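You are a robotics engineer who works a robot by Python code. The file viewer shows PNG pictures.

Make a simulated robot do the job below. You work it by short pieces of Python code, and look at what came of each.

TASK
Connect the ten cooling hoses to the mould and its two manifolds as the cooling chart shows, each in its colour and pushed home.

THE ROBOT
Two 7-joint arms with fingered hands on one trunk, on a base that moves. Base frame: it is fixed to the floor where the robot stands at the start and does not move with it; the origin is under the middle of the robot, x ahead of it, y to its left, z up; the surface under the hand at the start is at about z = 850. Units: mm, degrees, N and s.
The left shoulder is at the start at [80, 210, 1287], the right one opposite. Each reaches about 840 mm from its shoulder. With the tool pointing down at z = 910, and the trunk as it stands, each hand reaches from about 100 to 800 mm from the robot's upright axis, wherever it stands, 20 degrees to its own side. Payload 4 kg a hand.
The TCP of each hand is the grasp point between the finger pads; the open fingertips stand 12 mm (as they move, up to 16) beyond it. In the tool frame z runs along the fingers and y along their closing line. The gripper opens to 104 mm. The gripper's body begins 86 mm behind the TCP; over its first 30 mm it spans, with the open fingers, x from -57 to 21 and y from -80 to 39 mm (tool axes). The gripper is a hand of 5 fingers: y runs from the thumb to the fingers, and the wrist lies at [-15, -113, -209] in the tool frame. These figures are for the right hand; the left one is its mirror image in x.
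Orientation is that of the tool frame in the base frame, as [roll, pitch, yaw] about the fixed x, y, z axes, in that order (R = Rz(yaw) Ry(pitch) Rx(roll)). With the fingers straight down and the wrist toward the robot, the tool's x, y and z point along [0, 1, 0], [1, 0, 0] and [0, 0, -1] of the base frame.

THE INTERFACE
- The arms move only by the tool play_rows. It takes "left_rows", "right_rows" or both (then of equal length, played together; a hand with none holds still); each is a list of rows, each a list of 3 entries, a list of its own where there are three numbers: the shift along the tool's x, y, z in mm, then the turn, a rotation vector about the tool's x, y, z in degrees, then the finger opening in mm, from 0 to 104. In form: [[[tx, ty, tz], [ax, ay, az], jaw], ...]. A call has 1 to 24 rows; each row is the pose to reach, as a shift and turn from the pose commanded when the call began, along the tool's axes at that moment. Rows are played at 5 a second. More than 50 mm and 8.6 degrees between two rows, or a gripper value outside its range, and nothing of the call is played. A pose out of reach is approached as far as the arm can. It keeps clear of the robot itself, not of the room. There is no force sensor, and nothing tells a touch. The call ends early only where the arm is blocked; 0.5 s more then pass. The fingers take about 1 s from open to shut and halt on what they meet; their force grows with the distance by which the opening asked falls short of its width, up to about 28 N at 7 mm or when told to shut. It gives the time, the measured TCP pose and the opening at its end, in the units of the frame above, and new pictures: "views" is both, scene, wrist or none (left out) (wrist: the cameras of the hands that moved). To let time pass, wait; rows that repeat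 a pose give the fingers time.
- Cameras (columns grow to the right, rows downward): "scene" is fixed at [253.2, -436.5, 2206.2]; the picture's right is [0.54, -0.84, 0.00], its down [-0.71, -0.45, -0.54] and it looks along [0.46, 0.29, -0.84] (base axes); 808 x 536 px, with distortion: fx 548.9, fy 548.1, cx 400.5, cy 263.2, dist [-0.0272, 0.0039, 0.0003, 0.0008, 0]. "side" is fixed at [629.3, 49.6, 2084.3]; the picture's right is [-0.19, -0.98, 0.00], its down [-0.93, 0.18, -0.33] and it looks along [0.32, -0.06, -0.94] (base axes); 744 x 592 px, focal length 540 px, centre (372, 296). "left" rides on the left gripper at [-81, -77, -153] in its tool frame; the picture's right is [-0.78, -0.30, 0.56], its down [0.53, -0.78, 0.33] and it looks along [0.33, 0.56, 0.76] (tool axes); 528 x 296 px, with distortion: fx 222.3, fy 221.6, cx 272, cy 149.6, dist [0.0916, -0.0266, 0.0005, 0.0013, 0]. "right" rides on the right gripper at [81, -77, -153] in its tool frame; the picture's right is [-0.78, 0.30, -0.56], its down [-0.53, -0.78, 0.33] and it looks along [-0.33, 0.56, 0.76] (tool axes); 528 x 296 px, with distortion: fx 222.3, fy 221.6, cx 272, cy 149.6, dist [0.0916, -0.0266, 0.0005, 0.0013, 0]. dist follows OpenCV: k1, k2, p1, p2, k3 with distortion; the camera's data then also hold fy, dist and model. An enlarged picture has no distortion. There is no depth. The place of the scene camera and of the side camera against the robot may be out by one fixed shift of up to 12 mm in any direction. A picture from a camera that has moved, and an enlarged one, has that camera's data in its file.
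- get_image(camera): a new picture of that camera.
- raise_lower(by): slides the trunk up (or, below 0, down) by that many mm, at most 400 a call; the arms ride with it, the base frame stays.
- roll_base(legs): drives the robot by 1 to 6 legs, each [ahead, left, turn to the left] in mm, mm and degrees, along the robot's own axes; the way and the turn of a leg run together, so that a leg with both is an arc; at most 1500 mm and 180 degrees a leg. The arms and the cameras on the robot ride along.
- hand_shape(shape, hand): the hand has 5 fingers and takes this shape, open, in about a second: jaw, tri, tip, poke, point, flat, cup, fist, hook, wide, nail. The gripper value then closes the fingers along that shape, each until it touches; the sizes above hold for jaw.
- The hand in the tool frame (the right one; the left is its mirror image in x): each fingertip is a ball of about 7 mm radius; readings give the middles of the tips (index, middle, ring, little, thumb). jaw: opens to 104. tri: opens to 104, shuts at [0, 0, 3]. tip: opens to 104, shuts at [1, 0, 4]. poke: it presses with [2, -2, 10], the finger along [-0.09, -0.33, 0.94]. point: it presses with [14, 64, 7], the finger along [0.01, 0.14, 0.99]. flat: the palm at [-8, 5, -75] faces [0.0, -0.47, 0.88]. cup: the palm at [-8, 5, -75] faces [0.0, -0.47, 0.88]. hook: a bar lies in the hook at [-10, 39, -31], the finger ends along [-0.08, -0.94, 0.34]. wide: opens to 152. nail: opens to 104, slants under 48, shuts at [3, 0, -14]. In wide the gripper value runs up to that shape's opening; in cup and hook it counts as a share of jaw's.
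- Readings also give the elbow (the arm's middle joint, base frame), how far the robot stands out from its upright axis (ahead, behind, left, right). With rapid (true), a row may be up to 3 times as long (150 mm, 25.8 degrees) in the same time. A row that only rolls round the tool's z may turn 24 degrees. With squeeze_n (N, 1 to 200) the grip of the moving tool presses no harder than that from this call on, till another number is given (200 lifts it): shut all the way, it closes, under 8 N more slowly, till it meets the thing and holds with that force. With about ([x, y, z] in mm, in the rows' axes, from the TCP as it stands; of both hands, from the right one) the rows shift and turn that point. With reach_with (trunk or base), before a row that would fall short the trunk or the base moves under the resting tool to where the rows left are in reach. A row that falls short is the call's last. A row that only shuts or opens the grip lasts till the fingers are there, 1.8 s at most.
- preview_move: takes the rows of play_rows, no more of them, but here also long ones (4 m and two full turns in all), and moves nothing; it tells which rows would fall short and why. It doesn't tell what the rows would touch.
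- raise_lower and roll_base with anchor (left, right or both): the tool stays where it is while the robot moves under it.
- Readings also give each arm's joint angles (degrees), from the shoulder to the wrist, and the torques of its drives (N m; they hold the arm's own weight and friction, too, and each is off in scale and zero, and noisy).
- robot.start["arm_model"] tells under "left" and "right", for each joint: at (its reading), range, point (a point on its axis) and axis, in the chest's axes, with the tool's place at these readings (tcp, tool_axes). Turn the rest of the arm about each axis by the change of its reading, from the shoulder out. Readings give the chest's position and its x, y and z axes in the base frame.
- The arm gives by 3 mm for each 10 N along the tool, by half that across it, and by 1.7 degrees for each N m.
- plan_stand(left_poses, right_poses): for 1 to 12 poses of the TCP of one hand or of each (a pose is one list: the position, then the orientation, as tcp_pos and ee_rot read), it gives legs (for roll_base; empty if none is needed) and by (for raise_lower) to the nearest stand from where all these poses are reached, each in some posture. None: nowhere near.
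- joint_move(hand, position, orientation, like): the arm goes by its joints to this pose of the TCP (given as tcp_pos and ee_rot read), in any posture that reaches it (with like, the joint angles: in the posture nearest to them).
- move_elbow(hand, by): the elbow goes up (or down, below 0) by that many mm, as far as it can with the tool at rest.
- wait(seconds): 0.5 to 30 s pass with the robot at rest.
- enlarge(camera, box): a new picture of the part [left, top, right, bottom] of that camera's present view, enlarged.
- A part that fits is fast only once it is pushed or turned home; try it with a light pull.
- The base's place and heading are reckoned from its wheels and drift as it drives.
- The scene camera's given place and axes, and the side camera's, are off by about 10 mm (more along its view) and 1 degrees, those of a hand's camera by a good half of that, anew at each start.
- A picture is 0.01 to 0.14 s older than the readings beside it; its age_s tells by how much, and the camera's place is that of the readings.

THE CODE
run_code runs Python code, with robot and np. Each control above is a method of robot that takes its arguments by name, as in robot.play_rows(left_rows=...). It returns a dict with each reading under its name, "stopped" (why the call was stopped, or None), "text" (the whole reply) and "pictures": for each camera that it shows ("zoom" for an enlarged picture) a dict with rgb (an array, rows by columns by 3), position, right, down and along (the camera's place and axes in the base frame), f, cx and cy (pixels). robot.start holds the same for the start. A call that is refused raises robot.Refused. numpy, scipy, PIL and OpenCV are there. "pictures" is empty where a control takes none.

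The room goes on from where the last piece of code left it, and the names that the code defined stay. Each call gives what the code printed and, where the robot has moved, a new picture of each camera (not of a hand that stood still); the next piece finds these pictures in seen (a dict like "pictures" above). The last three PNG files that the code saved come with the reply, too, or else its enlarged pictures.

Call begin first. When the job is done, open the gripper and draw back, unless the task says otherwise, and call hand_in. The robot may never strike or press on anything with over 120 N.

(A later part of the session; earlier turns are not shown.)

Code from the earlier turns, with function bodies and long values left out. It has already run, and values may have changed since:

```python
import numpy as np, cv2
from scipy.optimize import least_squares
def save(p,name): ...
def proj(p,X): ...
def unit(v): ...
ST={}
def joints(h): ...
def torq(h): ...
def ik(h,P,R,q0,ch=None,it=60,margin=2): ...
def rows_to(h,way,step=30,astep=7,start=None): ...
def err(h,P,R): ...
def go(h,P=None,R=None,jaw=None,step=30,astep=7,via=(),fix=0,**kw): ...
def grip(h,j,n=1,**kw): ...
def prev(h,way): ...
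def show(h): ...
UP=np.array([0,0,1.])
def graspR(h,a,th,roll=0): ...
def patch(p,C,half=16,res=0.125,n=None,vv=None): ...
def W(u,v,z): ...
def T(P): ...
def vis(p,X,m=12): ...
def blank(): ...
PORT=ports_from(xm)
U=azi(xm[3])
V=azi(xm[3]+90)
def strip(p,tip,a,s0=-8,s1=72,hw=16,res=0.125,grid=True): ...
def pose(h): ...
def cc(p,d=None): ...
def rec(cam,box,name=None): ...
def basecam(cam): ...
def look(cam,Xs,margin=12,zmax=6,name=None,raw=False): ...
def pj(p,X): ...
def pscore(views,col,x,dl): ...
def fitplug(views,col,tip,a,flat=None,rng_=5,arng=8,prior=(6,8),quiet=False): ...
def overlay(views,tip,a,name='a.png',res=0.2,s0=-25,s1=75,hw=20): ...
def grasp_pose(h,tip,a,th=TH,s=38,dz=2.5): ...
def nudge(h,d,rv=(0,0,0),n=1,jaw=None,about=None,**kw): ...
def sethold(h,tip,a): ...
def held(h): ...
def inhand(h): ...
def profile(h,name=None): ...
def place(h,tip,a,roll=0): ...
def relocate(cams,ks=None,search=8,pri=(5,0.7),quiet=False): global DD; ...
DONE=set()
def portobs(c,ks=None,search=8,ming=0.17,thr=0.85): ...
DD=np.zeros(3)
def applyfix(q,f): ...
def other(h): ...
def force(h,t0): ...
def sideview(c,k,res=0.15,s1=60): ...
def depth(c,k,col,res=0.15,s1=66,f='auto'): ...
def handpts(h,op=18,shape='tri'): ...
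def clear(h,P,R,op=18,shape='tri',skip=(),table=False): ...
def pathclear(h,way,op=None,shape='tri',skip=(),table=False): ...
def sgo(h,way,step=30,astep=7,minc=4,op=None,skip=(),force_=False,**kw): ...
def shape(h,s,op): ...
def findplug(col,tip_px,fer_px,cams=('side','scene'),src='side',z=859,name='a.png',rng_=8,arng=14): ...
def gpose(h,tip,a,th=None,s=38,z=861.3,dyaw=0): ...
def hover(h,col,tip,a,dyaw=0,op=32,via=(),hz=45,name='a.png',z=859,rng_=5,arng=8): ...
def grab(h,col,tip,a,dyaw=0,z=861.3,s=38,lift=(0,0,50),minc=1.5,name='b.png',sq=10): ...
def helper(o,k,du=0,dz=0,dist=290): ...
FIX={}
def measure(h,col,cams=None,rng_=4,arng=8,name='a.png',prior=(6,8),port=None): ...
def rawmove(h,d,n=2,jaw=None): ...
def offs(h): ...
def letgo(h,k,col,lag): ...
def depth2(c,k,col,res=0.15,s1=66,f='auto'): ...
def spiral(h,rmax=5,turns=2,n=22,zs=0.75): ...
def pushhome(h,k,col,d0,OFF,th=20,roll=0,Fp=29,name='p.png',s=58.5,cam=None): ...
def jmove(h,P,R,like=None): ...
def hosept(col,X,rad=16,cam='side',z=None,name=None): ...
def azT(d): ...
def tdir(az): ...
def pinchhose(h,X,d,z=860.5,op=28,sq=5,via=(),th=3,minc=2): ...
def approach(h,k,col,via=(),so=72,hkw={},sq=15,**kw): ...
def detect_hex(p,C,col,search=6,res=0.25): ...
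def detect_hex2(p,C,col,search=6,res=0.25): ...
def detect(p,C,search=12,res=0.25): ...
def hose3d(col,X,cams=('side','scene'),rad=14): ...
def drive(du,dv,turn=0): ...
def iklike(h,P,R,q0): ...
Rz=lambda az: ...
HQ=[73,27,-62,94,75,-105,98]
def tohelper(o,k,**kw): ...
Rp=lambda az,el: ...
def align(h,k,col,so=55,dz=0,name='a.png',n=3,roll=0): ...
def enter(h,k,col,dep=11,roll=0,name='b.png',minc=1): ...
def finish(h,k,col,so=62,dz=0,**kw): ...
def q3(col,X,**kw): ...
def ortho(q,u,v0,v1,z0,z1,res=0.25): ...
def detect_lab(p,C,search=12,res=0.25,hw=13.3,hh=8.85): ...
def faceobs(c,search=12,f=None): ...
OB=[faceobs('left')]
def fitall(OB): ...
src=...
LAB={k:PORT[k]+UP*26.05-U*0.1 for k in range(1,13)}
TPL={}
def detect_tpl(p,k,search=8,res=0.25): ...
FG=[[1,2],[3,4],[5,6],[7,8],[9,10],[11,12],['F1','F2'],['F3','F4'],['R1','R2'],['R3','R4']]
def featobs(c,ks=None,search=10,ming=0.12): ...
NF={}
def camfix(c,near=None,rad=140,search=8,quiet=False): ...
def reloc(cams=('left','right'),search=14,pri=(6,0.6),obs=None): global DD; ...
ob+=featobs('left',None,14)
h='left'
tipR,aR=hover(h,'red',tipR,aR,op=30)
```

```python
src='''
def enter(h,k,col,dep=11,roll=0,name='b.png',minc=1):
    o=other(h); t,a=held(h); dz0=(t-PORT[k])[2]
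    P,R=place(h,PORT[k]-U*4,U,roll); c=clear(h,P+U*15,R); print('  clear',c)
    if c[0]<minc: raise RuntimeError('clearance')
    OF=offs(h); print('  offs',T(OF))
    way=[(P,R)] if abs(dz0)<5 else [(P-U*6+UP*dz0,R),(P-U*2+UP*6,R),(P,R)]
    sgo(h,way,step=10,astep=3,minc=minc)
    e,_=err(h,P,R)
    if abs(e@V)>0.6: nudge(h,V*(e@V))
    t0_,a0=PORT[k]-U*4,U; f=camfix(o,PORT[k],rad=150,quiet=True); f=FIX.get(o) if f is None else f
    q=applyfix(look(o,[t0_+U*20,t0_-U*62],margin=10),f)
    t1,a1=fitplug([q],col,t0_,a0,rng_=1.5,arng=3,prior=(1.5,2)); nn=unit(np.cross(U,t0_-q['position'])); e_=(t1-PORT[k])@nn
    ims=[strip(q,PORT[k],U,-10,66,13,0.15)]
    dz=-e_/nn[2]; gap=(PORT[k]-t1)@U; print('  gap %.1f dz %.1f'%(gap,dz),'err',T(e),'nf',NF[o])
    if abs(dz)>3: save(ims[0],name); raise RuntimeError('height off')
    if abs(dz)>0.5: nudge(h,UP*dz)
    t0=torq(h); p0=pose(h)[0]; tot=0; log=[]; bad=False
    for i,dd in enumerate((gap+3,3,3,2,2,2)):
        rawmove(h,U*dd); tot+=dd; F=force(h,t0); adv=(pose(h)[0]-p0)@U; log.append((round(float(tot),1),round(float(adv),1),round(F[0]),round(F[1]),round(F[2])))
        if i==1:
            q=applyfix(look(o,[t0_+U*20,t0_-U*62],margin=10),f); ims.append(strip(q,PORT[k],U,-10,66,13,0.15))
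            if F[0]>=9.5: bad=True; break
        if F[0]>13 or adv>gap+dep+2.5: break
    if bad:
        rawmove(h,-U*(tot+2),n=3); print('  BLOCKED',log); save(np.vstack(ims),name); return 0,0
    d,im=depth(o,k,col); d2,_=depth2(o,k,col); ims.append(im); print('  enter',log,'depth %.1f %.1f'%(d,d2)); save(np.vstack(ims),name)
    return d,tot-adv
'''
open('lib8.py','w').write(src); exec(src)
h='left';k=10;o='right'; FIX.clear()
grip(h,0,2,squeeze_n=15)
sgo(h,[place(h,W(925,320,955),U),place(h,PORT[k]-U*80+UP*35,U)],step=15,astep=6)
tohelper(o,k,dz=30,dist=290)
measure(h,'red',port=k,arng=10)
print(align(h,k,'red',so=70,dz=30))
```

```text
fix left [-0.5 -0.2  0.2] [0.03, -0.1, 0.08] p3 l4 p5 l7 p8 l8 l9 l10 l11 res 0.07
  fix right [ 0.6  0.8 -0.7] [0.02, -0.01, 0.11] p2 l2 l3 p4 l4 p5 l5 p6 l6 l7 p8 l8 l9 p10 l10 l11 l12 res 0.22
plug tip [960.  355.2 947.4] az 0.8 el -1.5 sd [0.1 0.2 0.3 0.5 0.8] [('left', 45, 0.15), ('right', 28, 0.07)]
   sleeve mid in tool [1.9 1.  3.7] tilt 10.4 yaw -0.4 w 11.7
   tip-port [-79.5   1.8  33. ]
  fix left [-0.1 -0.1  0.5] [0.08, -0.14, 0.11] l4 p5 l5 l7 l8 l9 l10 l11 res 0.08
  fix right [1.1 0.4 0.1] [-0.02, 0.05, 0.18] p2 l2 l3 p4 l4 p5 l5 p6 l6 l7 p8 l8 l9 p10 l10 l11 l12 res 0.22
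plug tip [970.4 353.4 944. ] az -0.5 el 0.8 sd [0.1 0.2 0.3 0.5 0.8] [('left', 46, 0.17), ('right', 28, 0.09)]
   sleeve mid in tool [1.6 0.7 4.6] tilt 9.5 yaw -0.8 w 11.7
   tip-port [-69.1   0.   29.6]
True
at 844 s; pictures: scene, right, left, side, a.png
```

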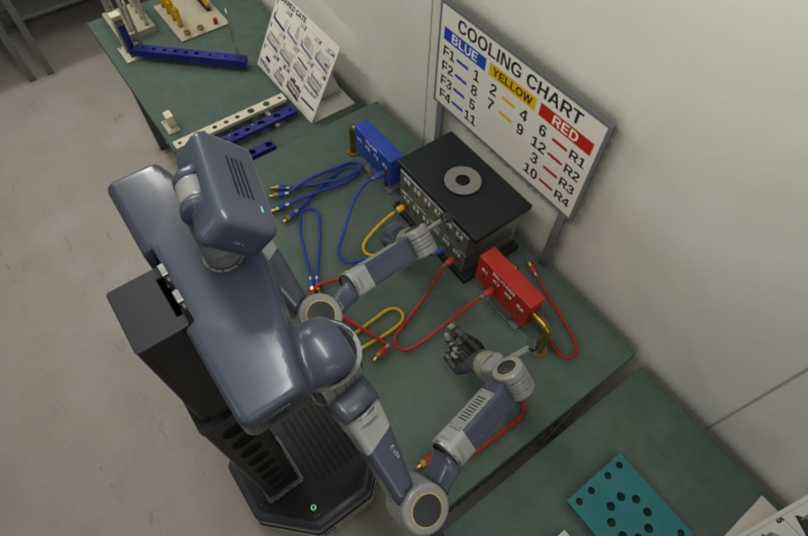

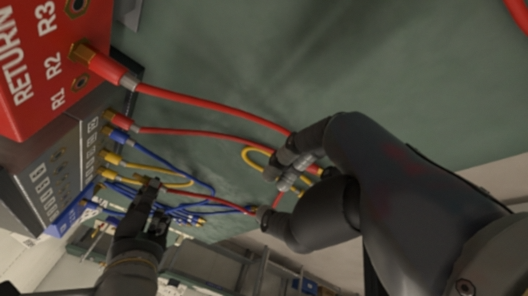

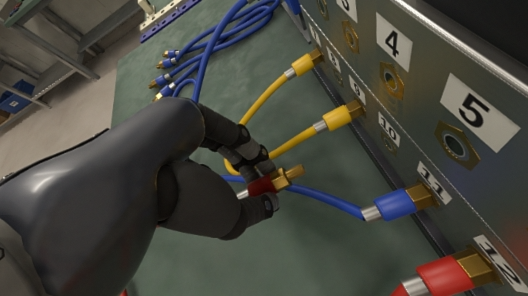

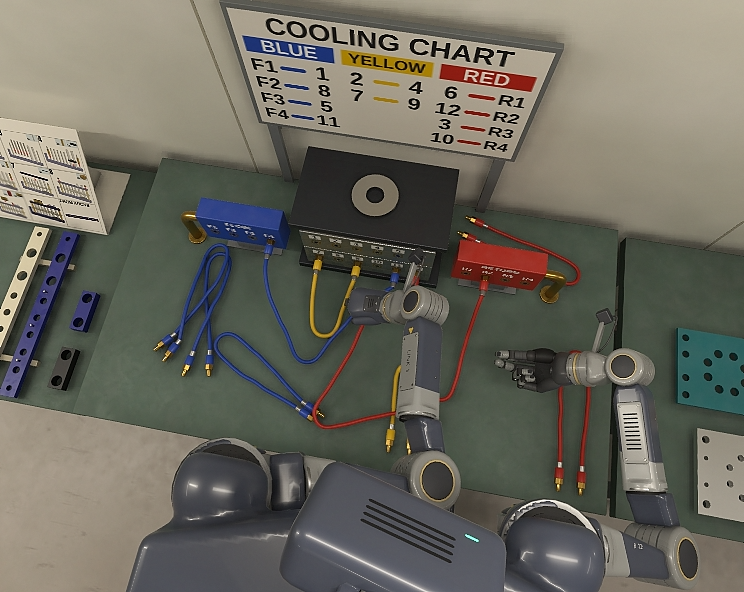

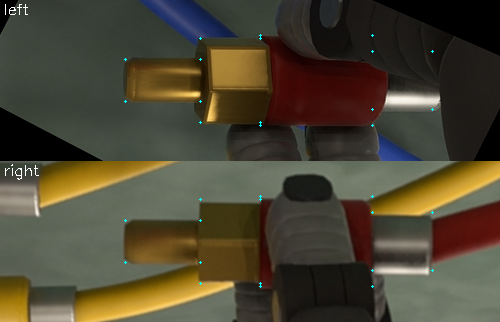

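```python
d,lag=enter(h,k,'red'); print(d,lag)
```

```text
clear (3.1, 9)
  offs [0.1 0.1 0.6]
plug tip [1034.7  354.9  914.2] az -0.5 el -1.5 sd [1.2 1.8 1.  1.4 0.6] [('right', 30, 0.07)]
  gap 4.8 dz -0.4 err [ 1.4  1.5 -0.3] nf 14
  enter [(7.8, 8.1, 1, 1, -2), (10.8, 10.2, 4, 0, 0), (13.8, 11.2, 6, 0, 1), (15.8, 13.8, 6, 0, 0), (17.8, 14.1, 8, 0, 1), (19.8, 15.4, 11, 1, 0)] depth 9.7 14.4
9.699999999999882 4.408757354723823
at 852 s; pictures: scene, left, side, b.png
```

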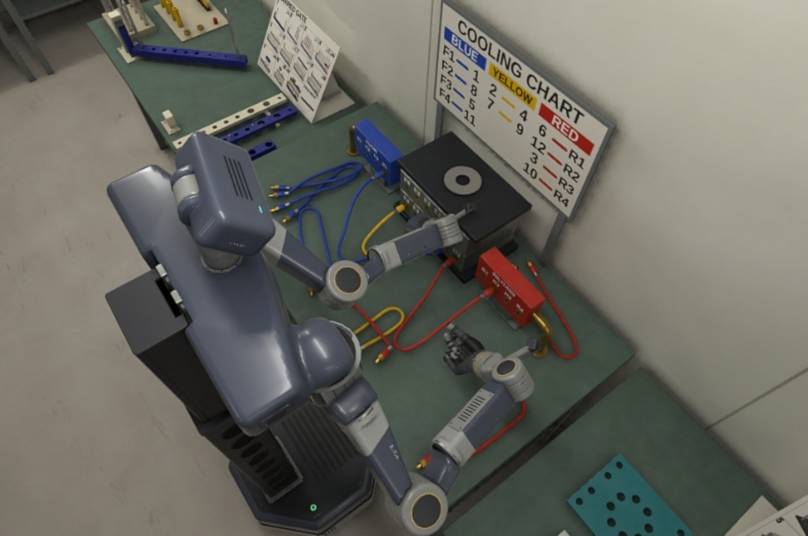

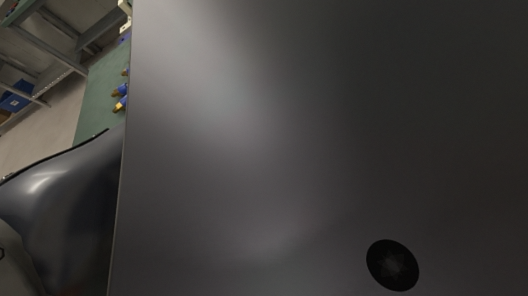

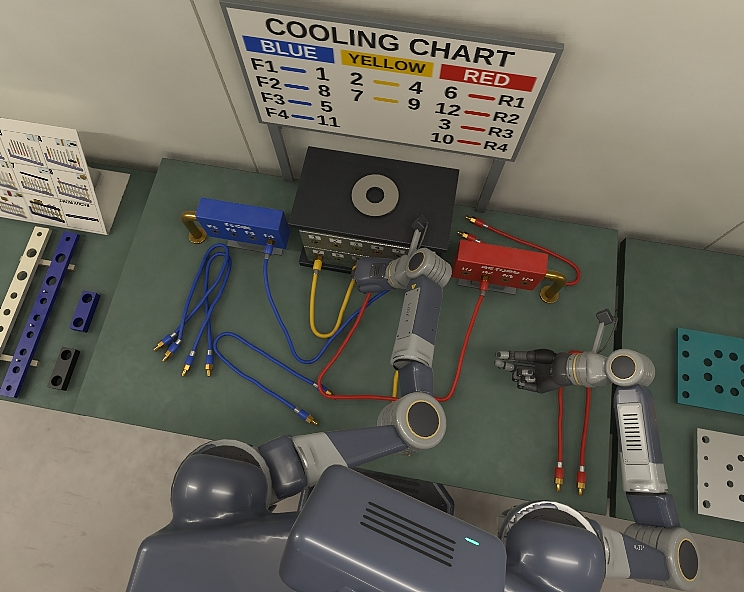

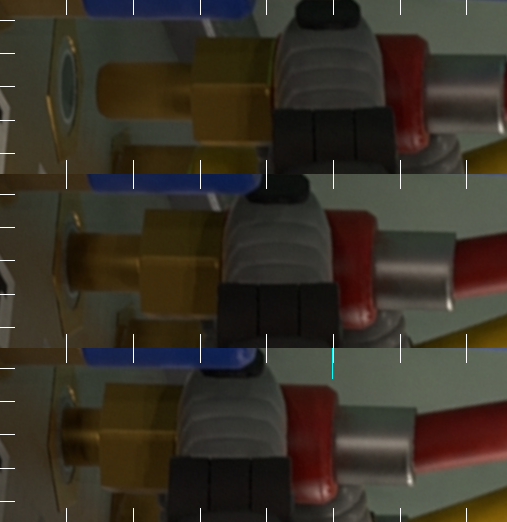

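```python
OFF=offs(h); d=letgo(h,k,'red',lag)
if d>6: pushhome(h,k,'red',d,OFF)
print(DONE)
```

```text
released depth 10.0
  pinch err [ 0.3 -0.8  0.1] w 6.1 [[-1.3, 8.8, 3.2], [-0.3, -9.4, 1.9]] [-0.2 -1.1  2. ]
   [('push', 20.2, 8.6, [26.0, -3.0, 12.0], np.float64(9.7)), ('wig', 10.1, [23.0, -2.0, 15.0]), ('push', 21.7, 10.5, [25.0, -1.0, 18.0], np.float64(11.2)), ('wig', 11.2, [24.0, -1.0, 15.0]), ('push', 23.2, 11.6, [25.0, 0.0, 16.0], np.float64(11.9)), ('wig', 17.3, [14.0, -3.0, 21.0]), ('push', 23.2, 17.3, [14.0, -3.0, 21.0], np.float64(12.3)), ('wig', 17.6, [13.0, -2.0, 22.0])] [[-1.6, 5.6, 2.7], [6.8, -2.4, -0.6]]
  DEPTH 10 11.9 11.5
{7, 9, 10, 11, 12, 'F4', 'R2'}
at 893 s; pictures: scene, left, side, p.png
```

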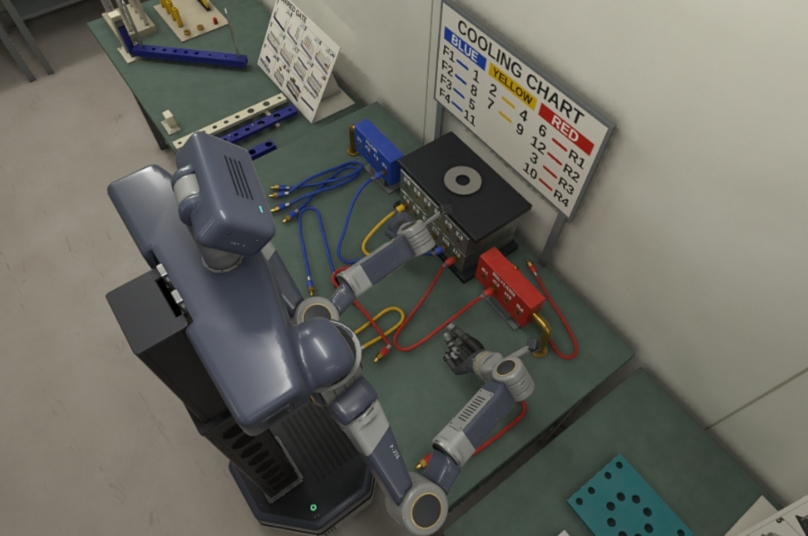

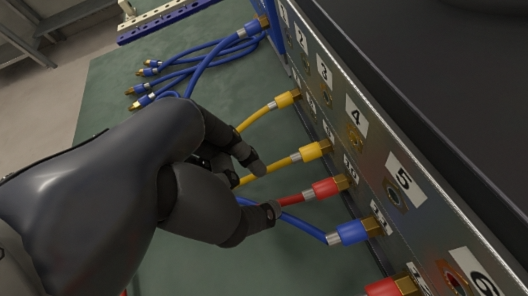

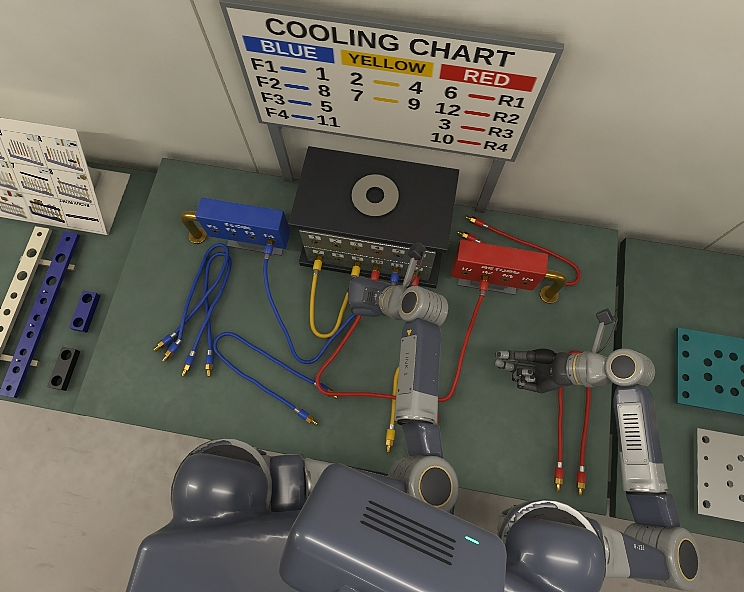

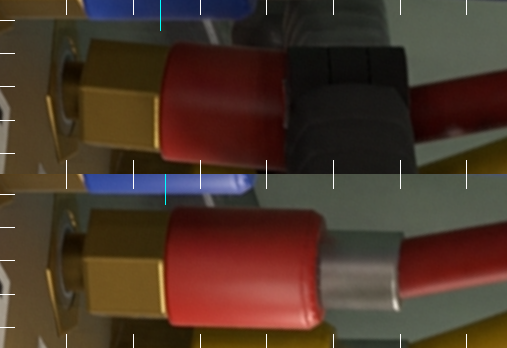

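```python
src='''
def pushhome(h,k,col,d0,OFF,th=20,roll=0,Fp=26,name='p.png',s=57.5,cam=None,dz=-1.5):
    o=cam or other(h); R=graspR(h,U,th,roll); P=PORT[k]+U*(d0-s)-OFF-R[:,2]*3.0+UP*dz
    if ST[h+'_shape']!='tip':
        sgo(h,[(P+UP*55-U*45,R)]); shape(h,'tip',23)
    sgo(h,[(P+UP*22,R)],skip=(k,),minc=0); go(h,P,R,step=8)
    e,_=err(h,P,R)
    t0=torq(h); p0=pose(h)[0]; grip(h,0,3,squeeze_n=19); w=ST[h+'_gripper_width']; tips=[ST[h+'_fingertips'][i] for i in(0,4)]
    print('  pinch err',T(e),'w',w,tips,force(h,t0))
    ims=[]; tot=np.zeros(3); log=[]; F=force(h,t0); adv=0
    def db(x,b): return np.sign(x)*max(0,abs(x)-b)
    for rnd in range(4):
        for i in range(8):
            cz=-0.2*db(F[2],2.0); cv=-0.1*db(F[1],3.0)
            if (F[0]>=Fp-1 and abs(cz)<0.5) or adv>15.5-d0+11: break
            dd=float(np.clip((Fp-F[0])/2.8,1.5,7)) if F[0]<Fp-1 else 0
            cz=float(np.clip(tot[2]+cz,-6,6)-tot[2]); st=np.array([dd,cv,cz])
            rawmove(h,W(*st)); tot+=st; adv=float((pose(h)[0]-p0)@U); F=force(h,t0)
        d,im=depth2(o,k,col); log.append(('push',tot.round(1).tolist(),T(pose(h)[0]-p0).round(1).tolist(),F.round().tolist(),round(float(d),1)))
        if rnd==0: ims.append(im)
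        if d>=14.5 or adv>15.5-d0+11: break
        spiral(h,rmax=4.5+rnd*0.7); F=force(h,t0); adv=float((pose(h)[0]-p0)@U)
        log.append(('wig',round(adv,1),F.round().tolist()))
    ims.append(im)
    for l in log: print('    ',l)
    print('  ',[ST[h+'_fingertips'][i] for i in(0,4)])
    lagv=W(*tot)-(pose(h)[0]-p0)
    rawmove(h,-U*(lagv@U+3)-UP*float(np.clip(lagv[2],-3,3)),n=3)
    grip(h,22,2); nudge(h,W(-8,0,30),n=3); nudge(h,W(-35,0,30),n=2)
    d,im=depth(o,k,col); d2,im2=depth2(o,k,col); ims.append(im2); print('  DEPTH',k,round(d,1),round(d2,1)); save(np.vstack(ims),name)
    if d>5: DONE.add(k)
    return d
'''
open('lib9.py','w').write(src); exec(src)
pushhome(h,k,'red',11.8,OFF)
```

```text
pinch err [-0.2  1.9 -1. ] w 5.8 [[-1.4, 10.2, 3.7], [-1.1, -9.8, 1.2]] [ 0.  -1.   3.5]
     ('push', [25.7, 0.1, -6.0], [13.4, -0.2, -10.5], [25.0, -2.0, 15.0], 15.5)
   [[-1.2, 6.5, 3.0], [5.8, -3.5, -1.1]]
  DEPTH 10 15.8 15.6
at 906 s; pictures: scene, left, side, p.png
```

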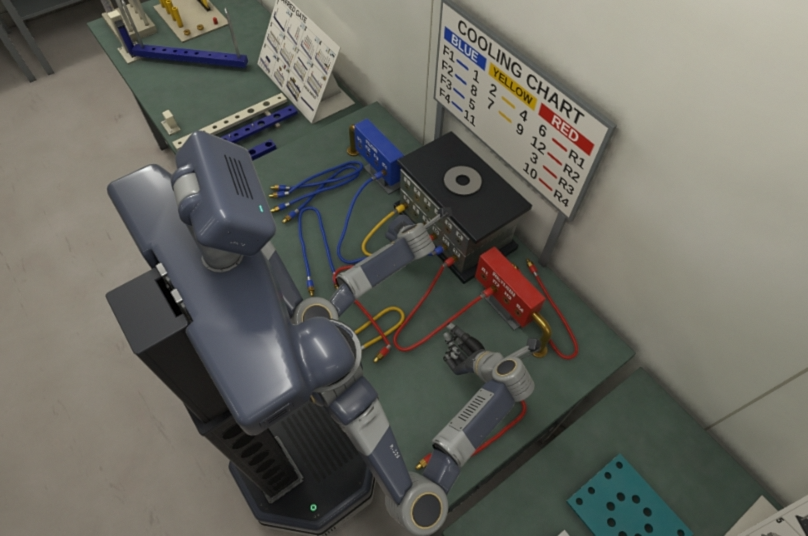

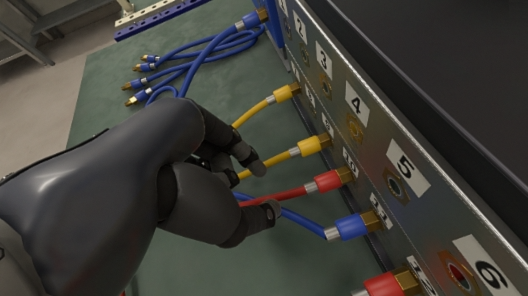

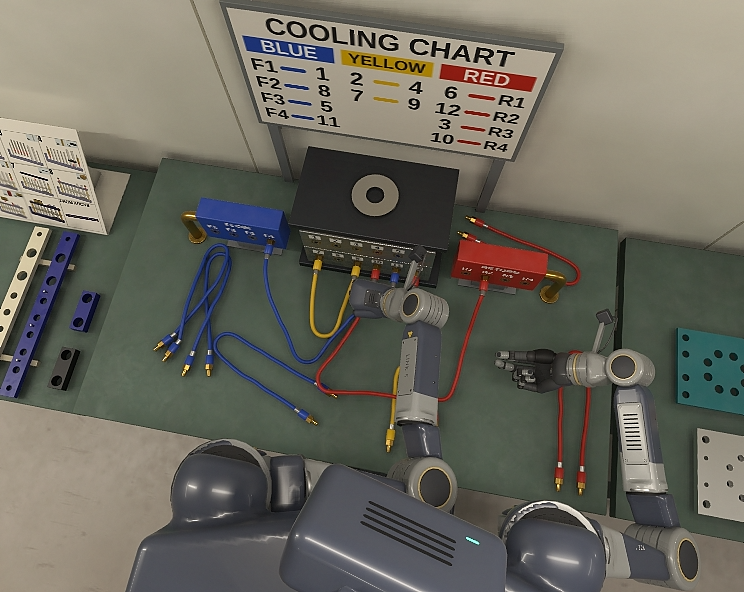

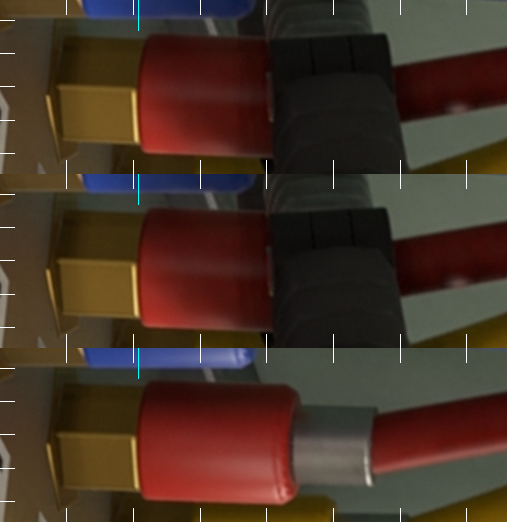

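```python
h='left'
sgo(h,[(W(900,380,1060),None)]); shape(h,'tri',30)
sgo(h,[(W(820,560,1120),graspR(h,U,9))])
show('left'); show('right')
rec('side',[290,250,600,497],'s1.png')
```

```text
left [ 969.3  223.3 1120.1] [180.    8.9 159.3] w 29.8 q [ -64.8   84.2   79.5  123.6 -104.1  -66.3   36.1] elb [658.4, -53.9, 1262.0]
right [ 815.6 -248.2 1013.9] [-95.2   0.1 -20.6] w 21.0 q [ 81.3  55.1 -88.9  92.3 102.2 -84.2  98.3] elb [435.8, -384.4, 1125.1]
at 913 s; pictures: scene, left, side, s1.png
```

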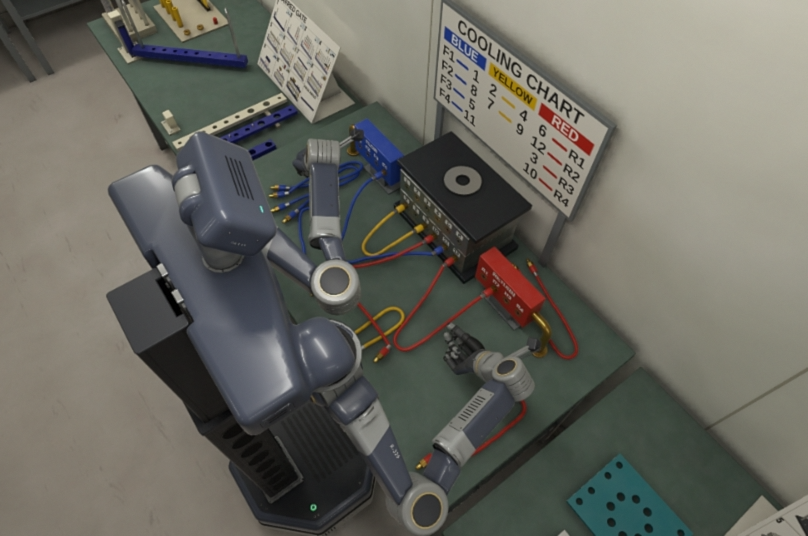

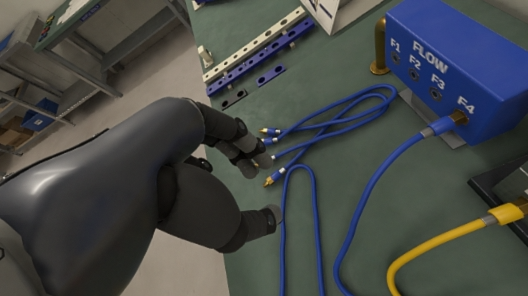

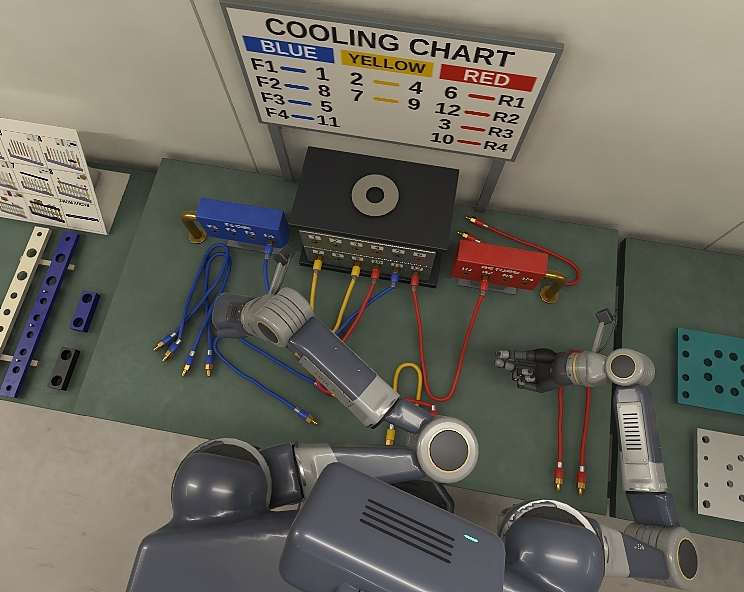

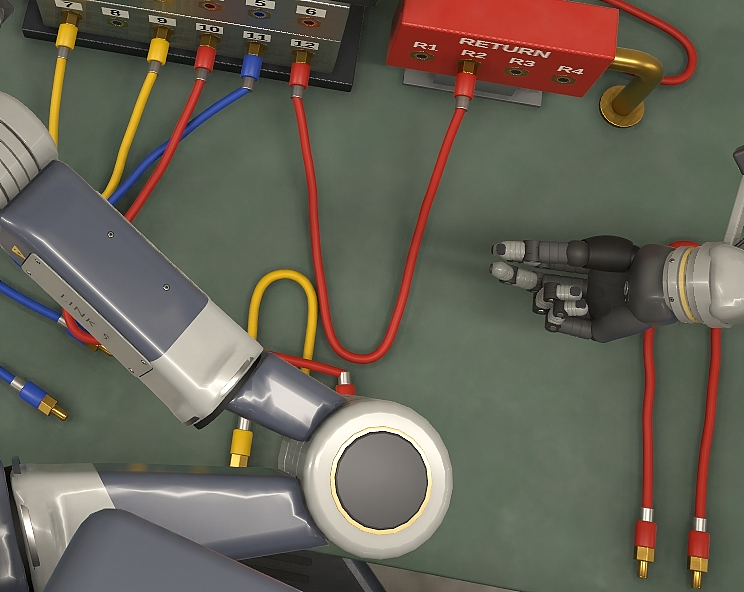

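```python
print({k_:v for k_,v in ST.items() if 'stand' in k_ or 'out' in k_})
sgo('right',[(W(830,-40,1130),None)])
drive(-95,-80)
h='left'
sgo(h,[(W(760,420,1060),graspR(h,tdir(-60),9))]); show(h)
rec('side',[370,350,490,445],'s1.png')
```

```text
{'stands out': [434.0, 270.0, 364.0, 526.0], "left joints allow a turn about the tool's z of": [170.0, -160.0], "right joints allow a turn about the tool's z of": [90.0, -180.0], 'left hand out of reach, approached as far as the arm can': 'row 10 (row 10: joint 7 at its end (1 is at the shoulder); short by 6.0 mm and 5.0 degrees)', 'right hand out of reach, approached as far as the arm can': 'row 1'}
base [350.5 176.1   0. ] -21.0
left [ 860.6  115.9 1060.4] [179.9   8.9  99.6] w 29.8 q [-61.9  78.3  95.8 131.8 -46.6 -70.4 -41.2] elb [556.9, -88.3, 1242.9]
at 919 s; pictures: scene, right, left, side, s1.png
```

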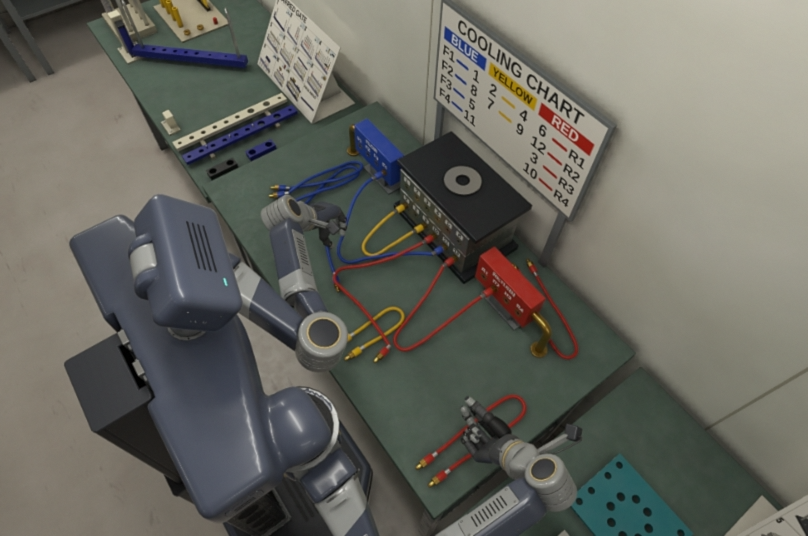

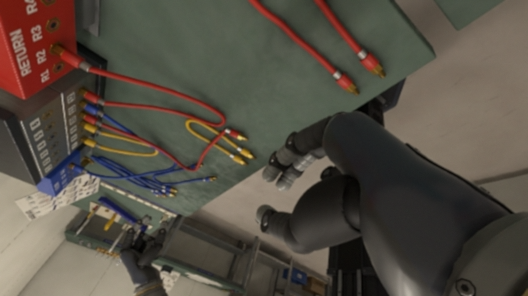

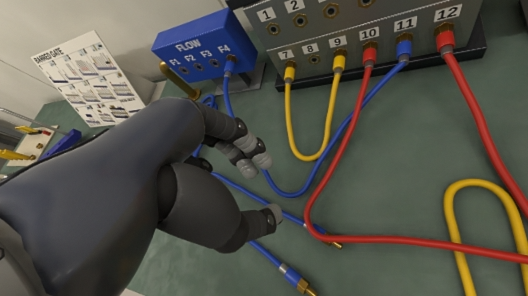

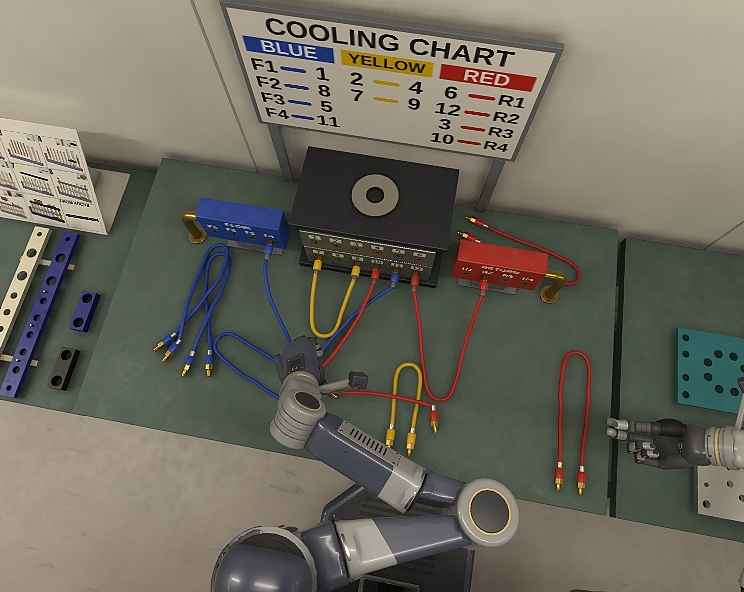

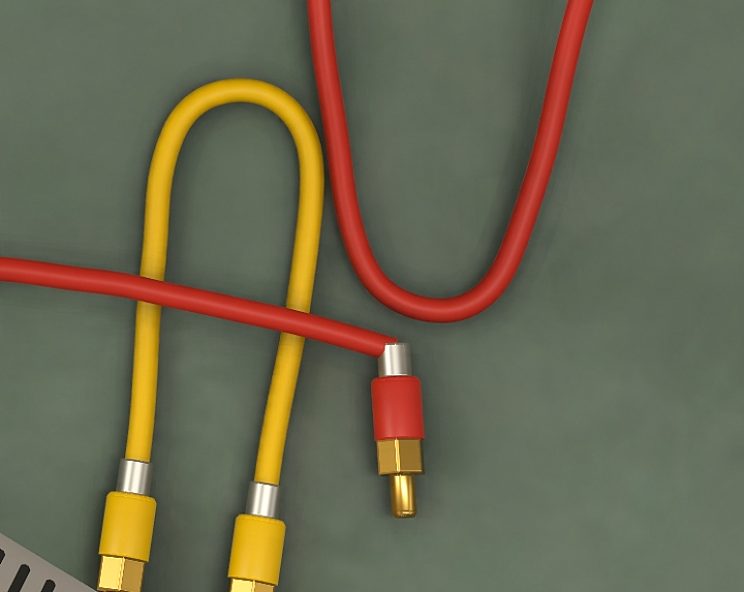

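```python
reloc()
tipR,aR=findplug('red',(435,433),(434,408))
h='left'
sgo('right',[(W(740,-230,1160),None)])
P,R=gpose(h,tipR,aR)
way=[(W(740,300,1020),Rz(-110),None),(P+UP*45,R,None),(P,R,None),(P+UP*70,R,None),(W(760,120,940),Rz(-100),None),(W(820,90,930),Rz(-50),None),(W(840,85,900),Rz(-18),None),(W(840,85,862),Rz(-18),None)]
print(prev(h,way))
```

```text
DD [ 3.  -6.2] -0.6 n 37 res med 0.06 max 0.19
plug tip [692.6 160.1 859.8] az -167.7 el -0.1 sd [0.1 0.1 0.3 0.2 0.3] [('side', 60, 0.31), ('scene', 51, 0.16)]
every row is in reach
left fingertips at the last pose, as now bent (base frame): [[834.0, -212.0, 860.0], [821.0, -201.0, 857.0], [783.0, -207.0, 913.0], [773.0, -200.0, 918.0], [799.0, -241.0, 860.0]]
at 921 s; pictures: scene, right, side, a.png
```

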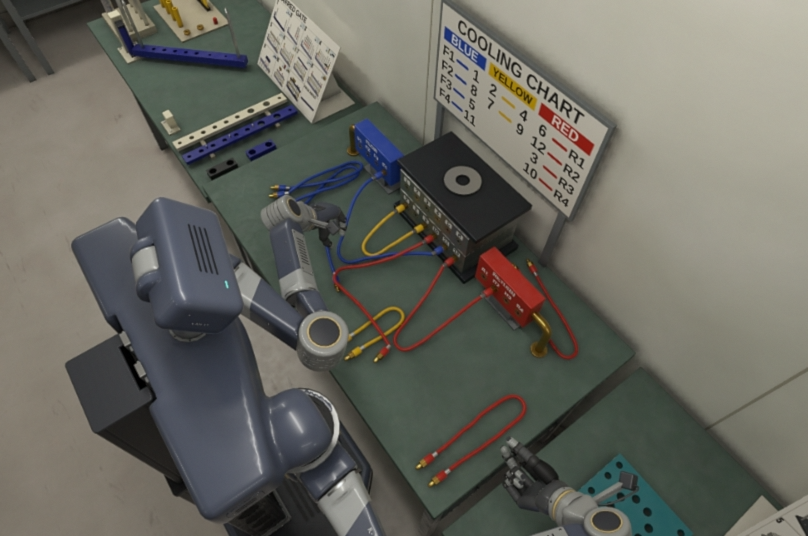

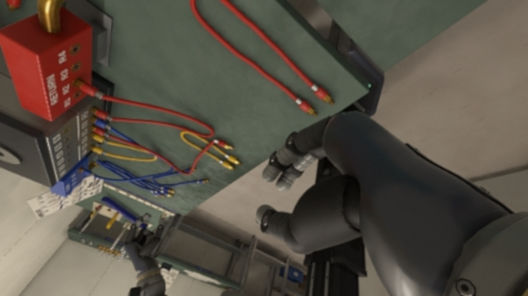

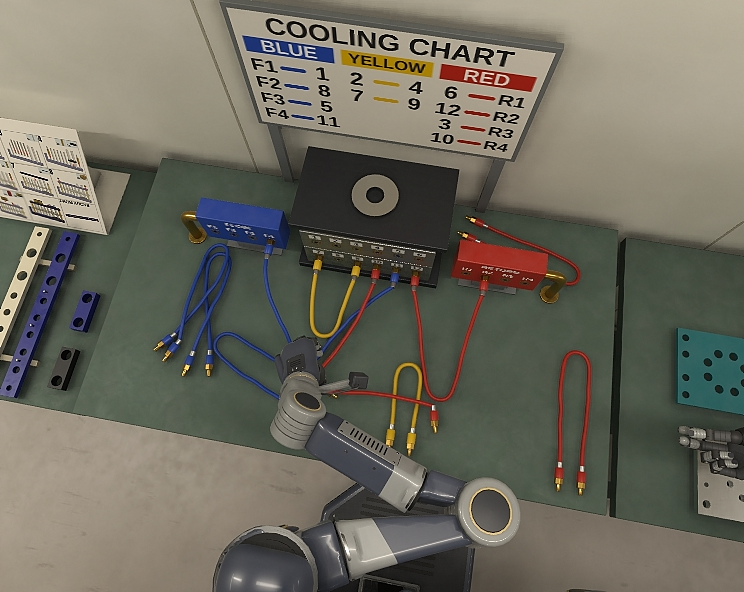

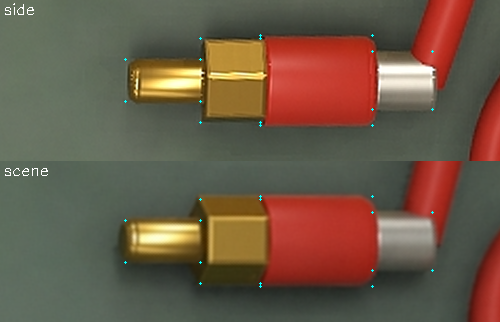

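```python
tipR,aR=hover(h,'red',tipR,aR,op=28,via=[(W(740,300,1020),Rz(-110))])
ok=grab(h,'red',tipR,aR,z=860.6,lift=(0,0,70)); print(ok)
if ok:
    sgo(h,[(W(750,125,950),Rz(-100)),(W(810,80,950),Rz(-50)),(W(850,65,930),Rz(-15))],step=12,astep=6)
    measure(h,'red',cams=('left',))
```

```text
plug tip [691.7 160.  859. ] az -167.8 el 0.0 sd [0.1 0.1 0.1 0.3 0.3] [('left', 52, 0.14)]
  at [729.  168.3 863.6] err [ 0.3 -0.2 -3. ]
  width 12.2 13.0 [[-9.1, 12.4, 3.8], [8.4, 13.1, 3.4], [0.1, -14.5, 2.7]]
True
plug tip [884.5  54.1 922.4] az -18.8 el 2.0 sd [0.1 0.5 0.9 1.2 2.5] [('left', 48, 0.13)]
   sleeve mid in tool [1.6 2.  7.9] tilt 6.7 yaw -3.9 w 11.3
at 937 s; pictures: scene, left, side, b.png, a.png
```

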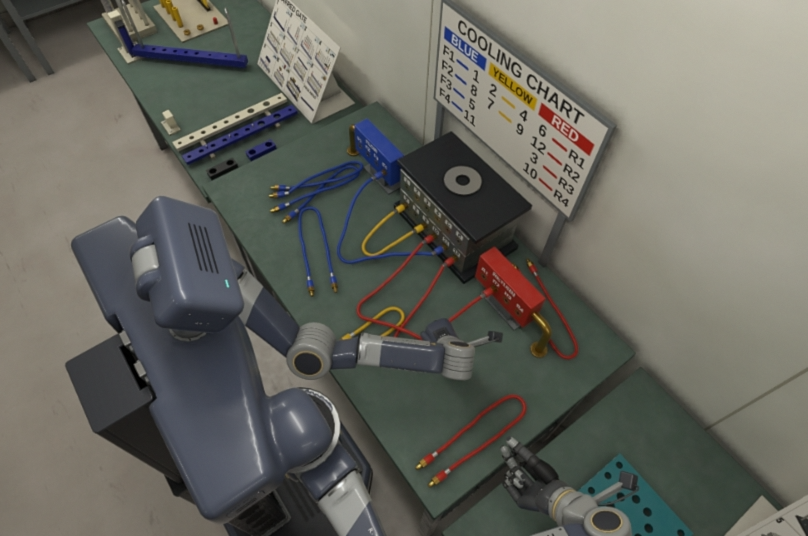

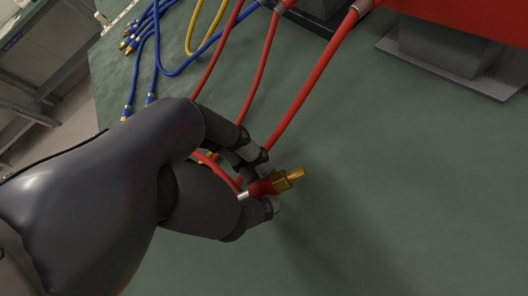

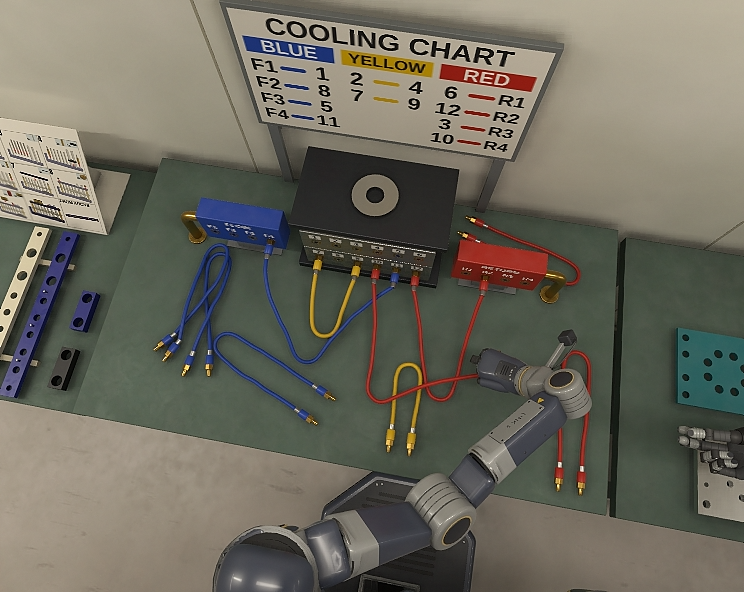

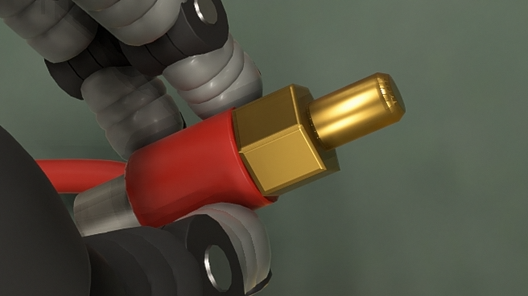

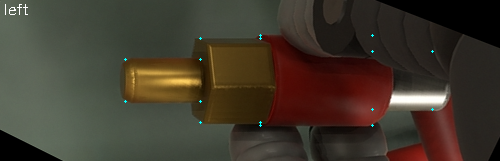

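```python
for az in(-5,-10,-15):
    way=[(W(845,60,890),Rz(az)),(W(845,60,865),Rz(az))]
    if 'every row' in prev(h,[(a,b,None) for a,b in way]): break
print(az)
sgo(h,way,step=8); grip(h,24,2); nudge(h,W(0,0,70),n=5)
sgo(h,[(W(830,200,1040),Rz(-15))])
rec('side',[440,310,560,405],'s1.png')
```

```text
-10
at 946 s; pictures: scene, left, side, s1.png
```

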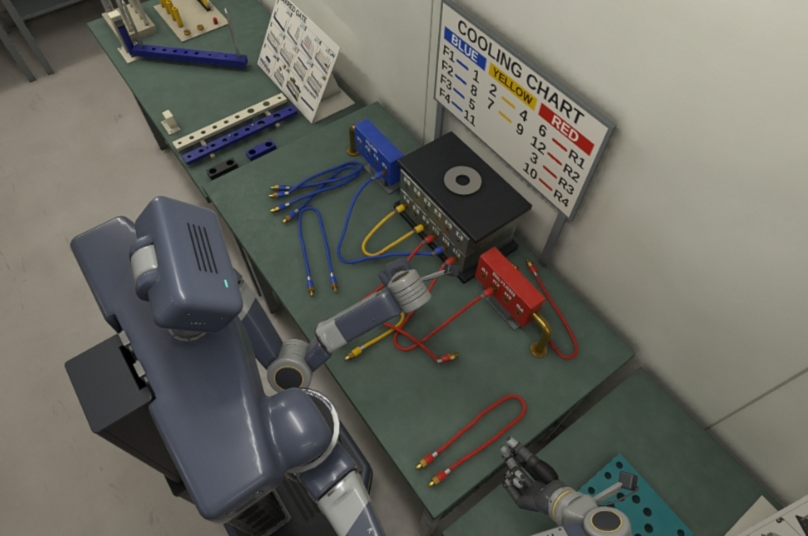

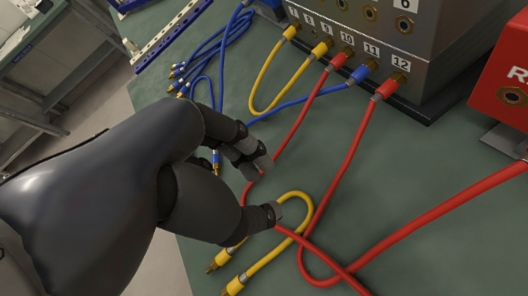

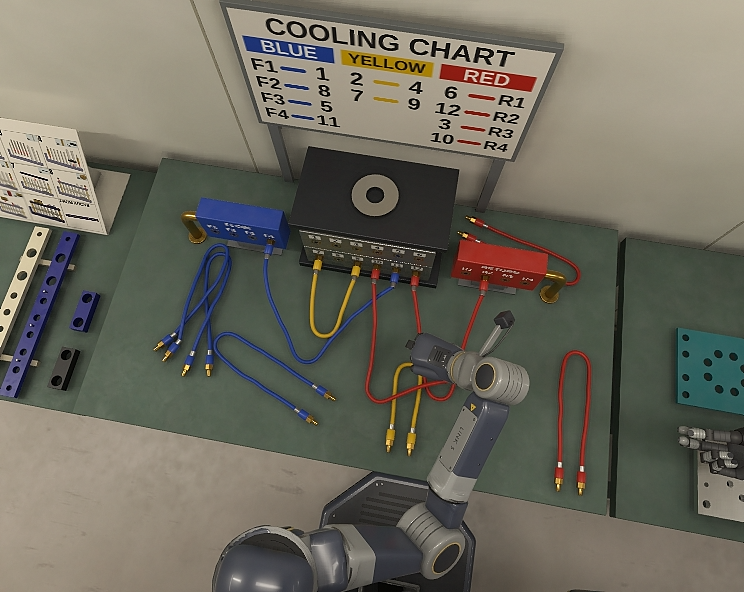

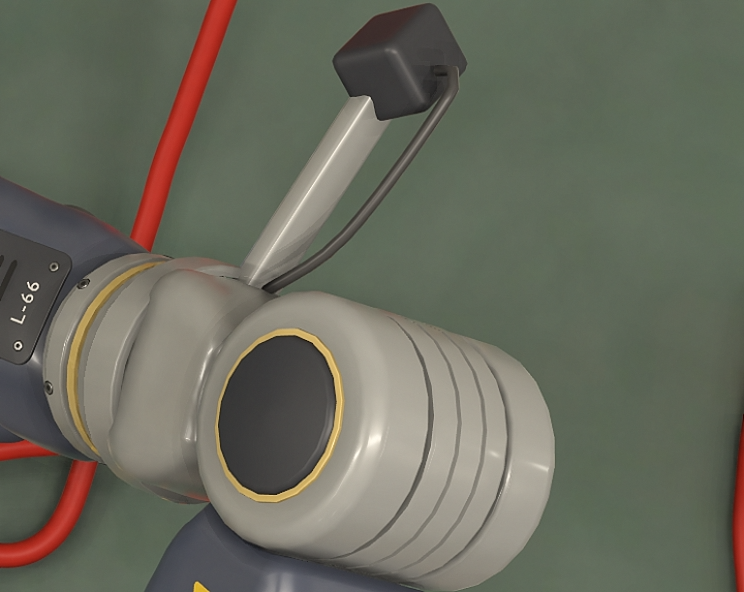

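```python
sgo('left',[(W(760,320,1130),None)])
drive(95,0)
tohelper('left','R4',dz=30,dist=300)
h='right'
jmove(h,W(820,0,1080),graspR(h,U,9),like=[65,70,-90,115,70,-70,-30]); show(h)
reloc()
tipR,aR=findplug('red',(458,355),(439,359),src='scene')
```

```text
base [442.1 177.7   0. ] -20.6
Traceback (most recent call last):
  File "code134", line 3, in <module>
    tohelper('left','R4',dz=30,dist=300)
    ~~~~~~~~^^^^^^^^^^^^^^^^^^^^^^^^^^^^
  File "code94", line 8, in tohelper
    Pu=W(800,T(Ph)[1],1130); jmove(o,Pu,Rh,like=HQ); sgo(o,[(Ph,Rh)]); show(o)
                             ~~~~~^^^^^^^^^^^^^^^^^
  File "code67", line 5, in jmove
    return upd(robot.joint_move(hand=h,position=[float(x) for x in P0_],orientation=[float(x) for x in R2rpy(Rz@R)],**kw))
               ~~~~~~~~~~~~~~~~^^^^^^^^^^^^^^^^^^^^^^^^^^^^^^^^^^^^^^^^^^^^^^^^^^^^^^^^^^^^^^^^^^^^^^^^^^^^^^^^^^^^^^^^^^
Refused: it found no way there; nothing moved
at 950 s; pictures: scene, right, left, side
```

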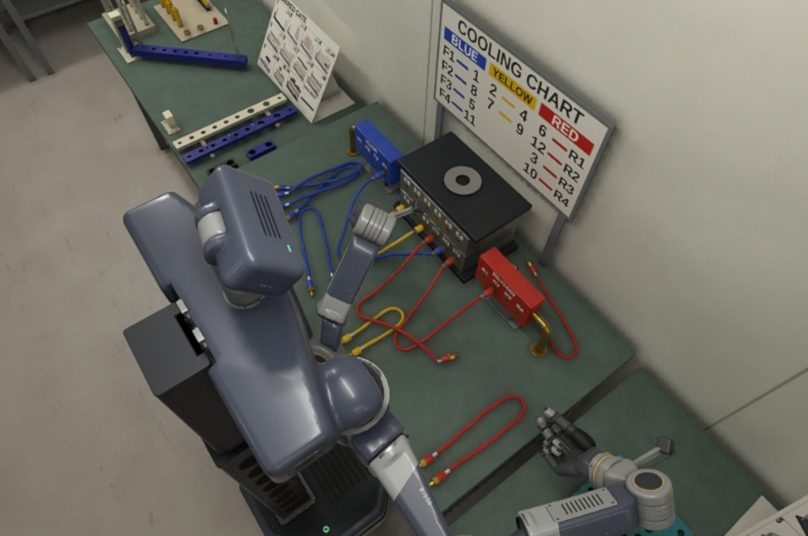

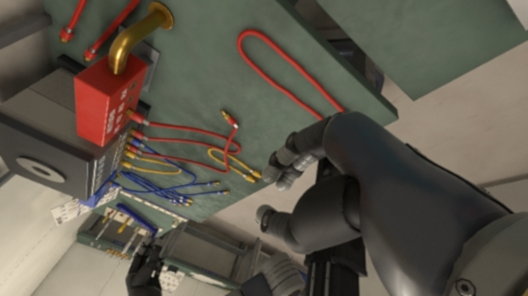

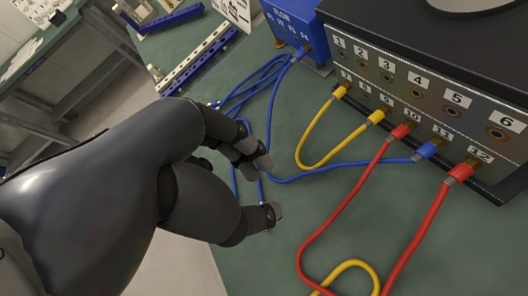

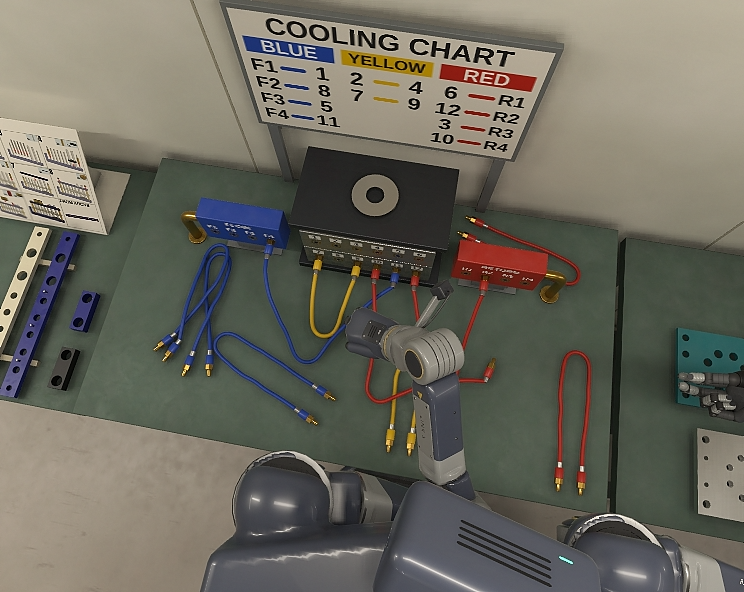

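```python
show('left'); print(HQ)
Ph,Rh=helper('left','R4',dz=30,dist=300); h='left'
for way in ([(W(800,420,1150),Rz(-70),None),(W(800,380,1130),Rh,None),(Ph,Rh,None)],[(W(800,380,1130),Rh,None),(Ph,Rh,None)]):
    print(prev('left',way)[:300])
    q=joints('left')
    for P_,R_,_ in rows_to('left',way,40,10): q,e,el=ik('left',P_,R_,q)
    print(q,e,T(el))
```

```text
left [ 889.4   -2.9 1130. ] [180.    9.2 144.1] w 21.6 q [ -81.1   59.2   56.7  116.7  -96.7 -100.1   47.5] elb [561.3, -68.3, 1135.6]
[73, 27, -62, 94, 75, -105, 98]
every row is in reach
left fingertips at the last pose, as now bent (base frame): [[915.0, -9.0, 996.0], [899.0, -3.0, 996.0], [904.0, 56.0, 1027.0], [895.0, 66.0, 1028.0], [906.0, -9.0, 1035.0]]
[-15.9  94.3 128.4  95.7 -81.9 -98.7   9.6] 0.007699016226037164 [ 805.1  285.5 1333.4]
every row is in reach
left fingertips at the last pose, as now bent (base frame): [[915.0, -9.0, 996.0], [899.0, -3.0, 996.0], [904.0, 56.0, 1027.0], [895.0, 66.0, 1028.0], [906.0, -9.0, 1035.0]]
[-14.6  96.  130.5  95.7 -83.9 -96.7   9.3] 0.007705382793986146 [ 806.3  292.8 1342.3]
at 950 s; pictures: scene, side
```

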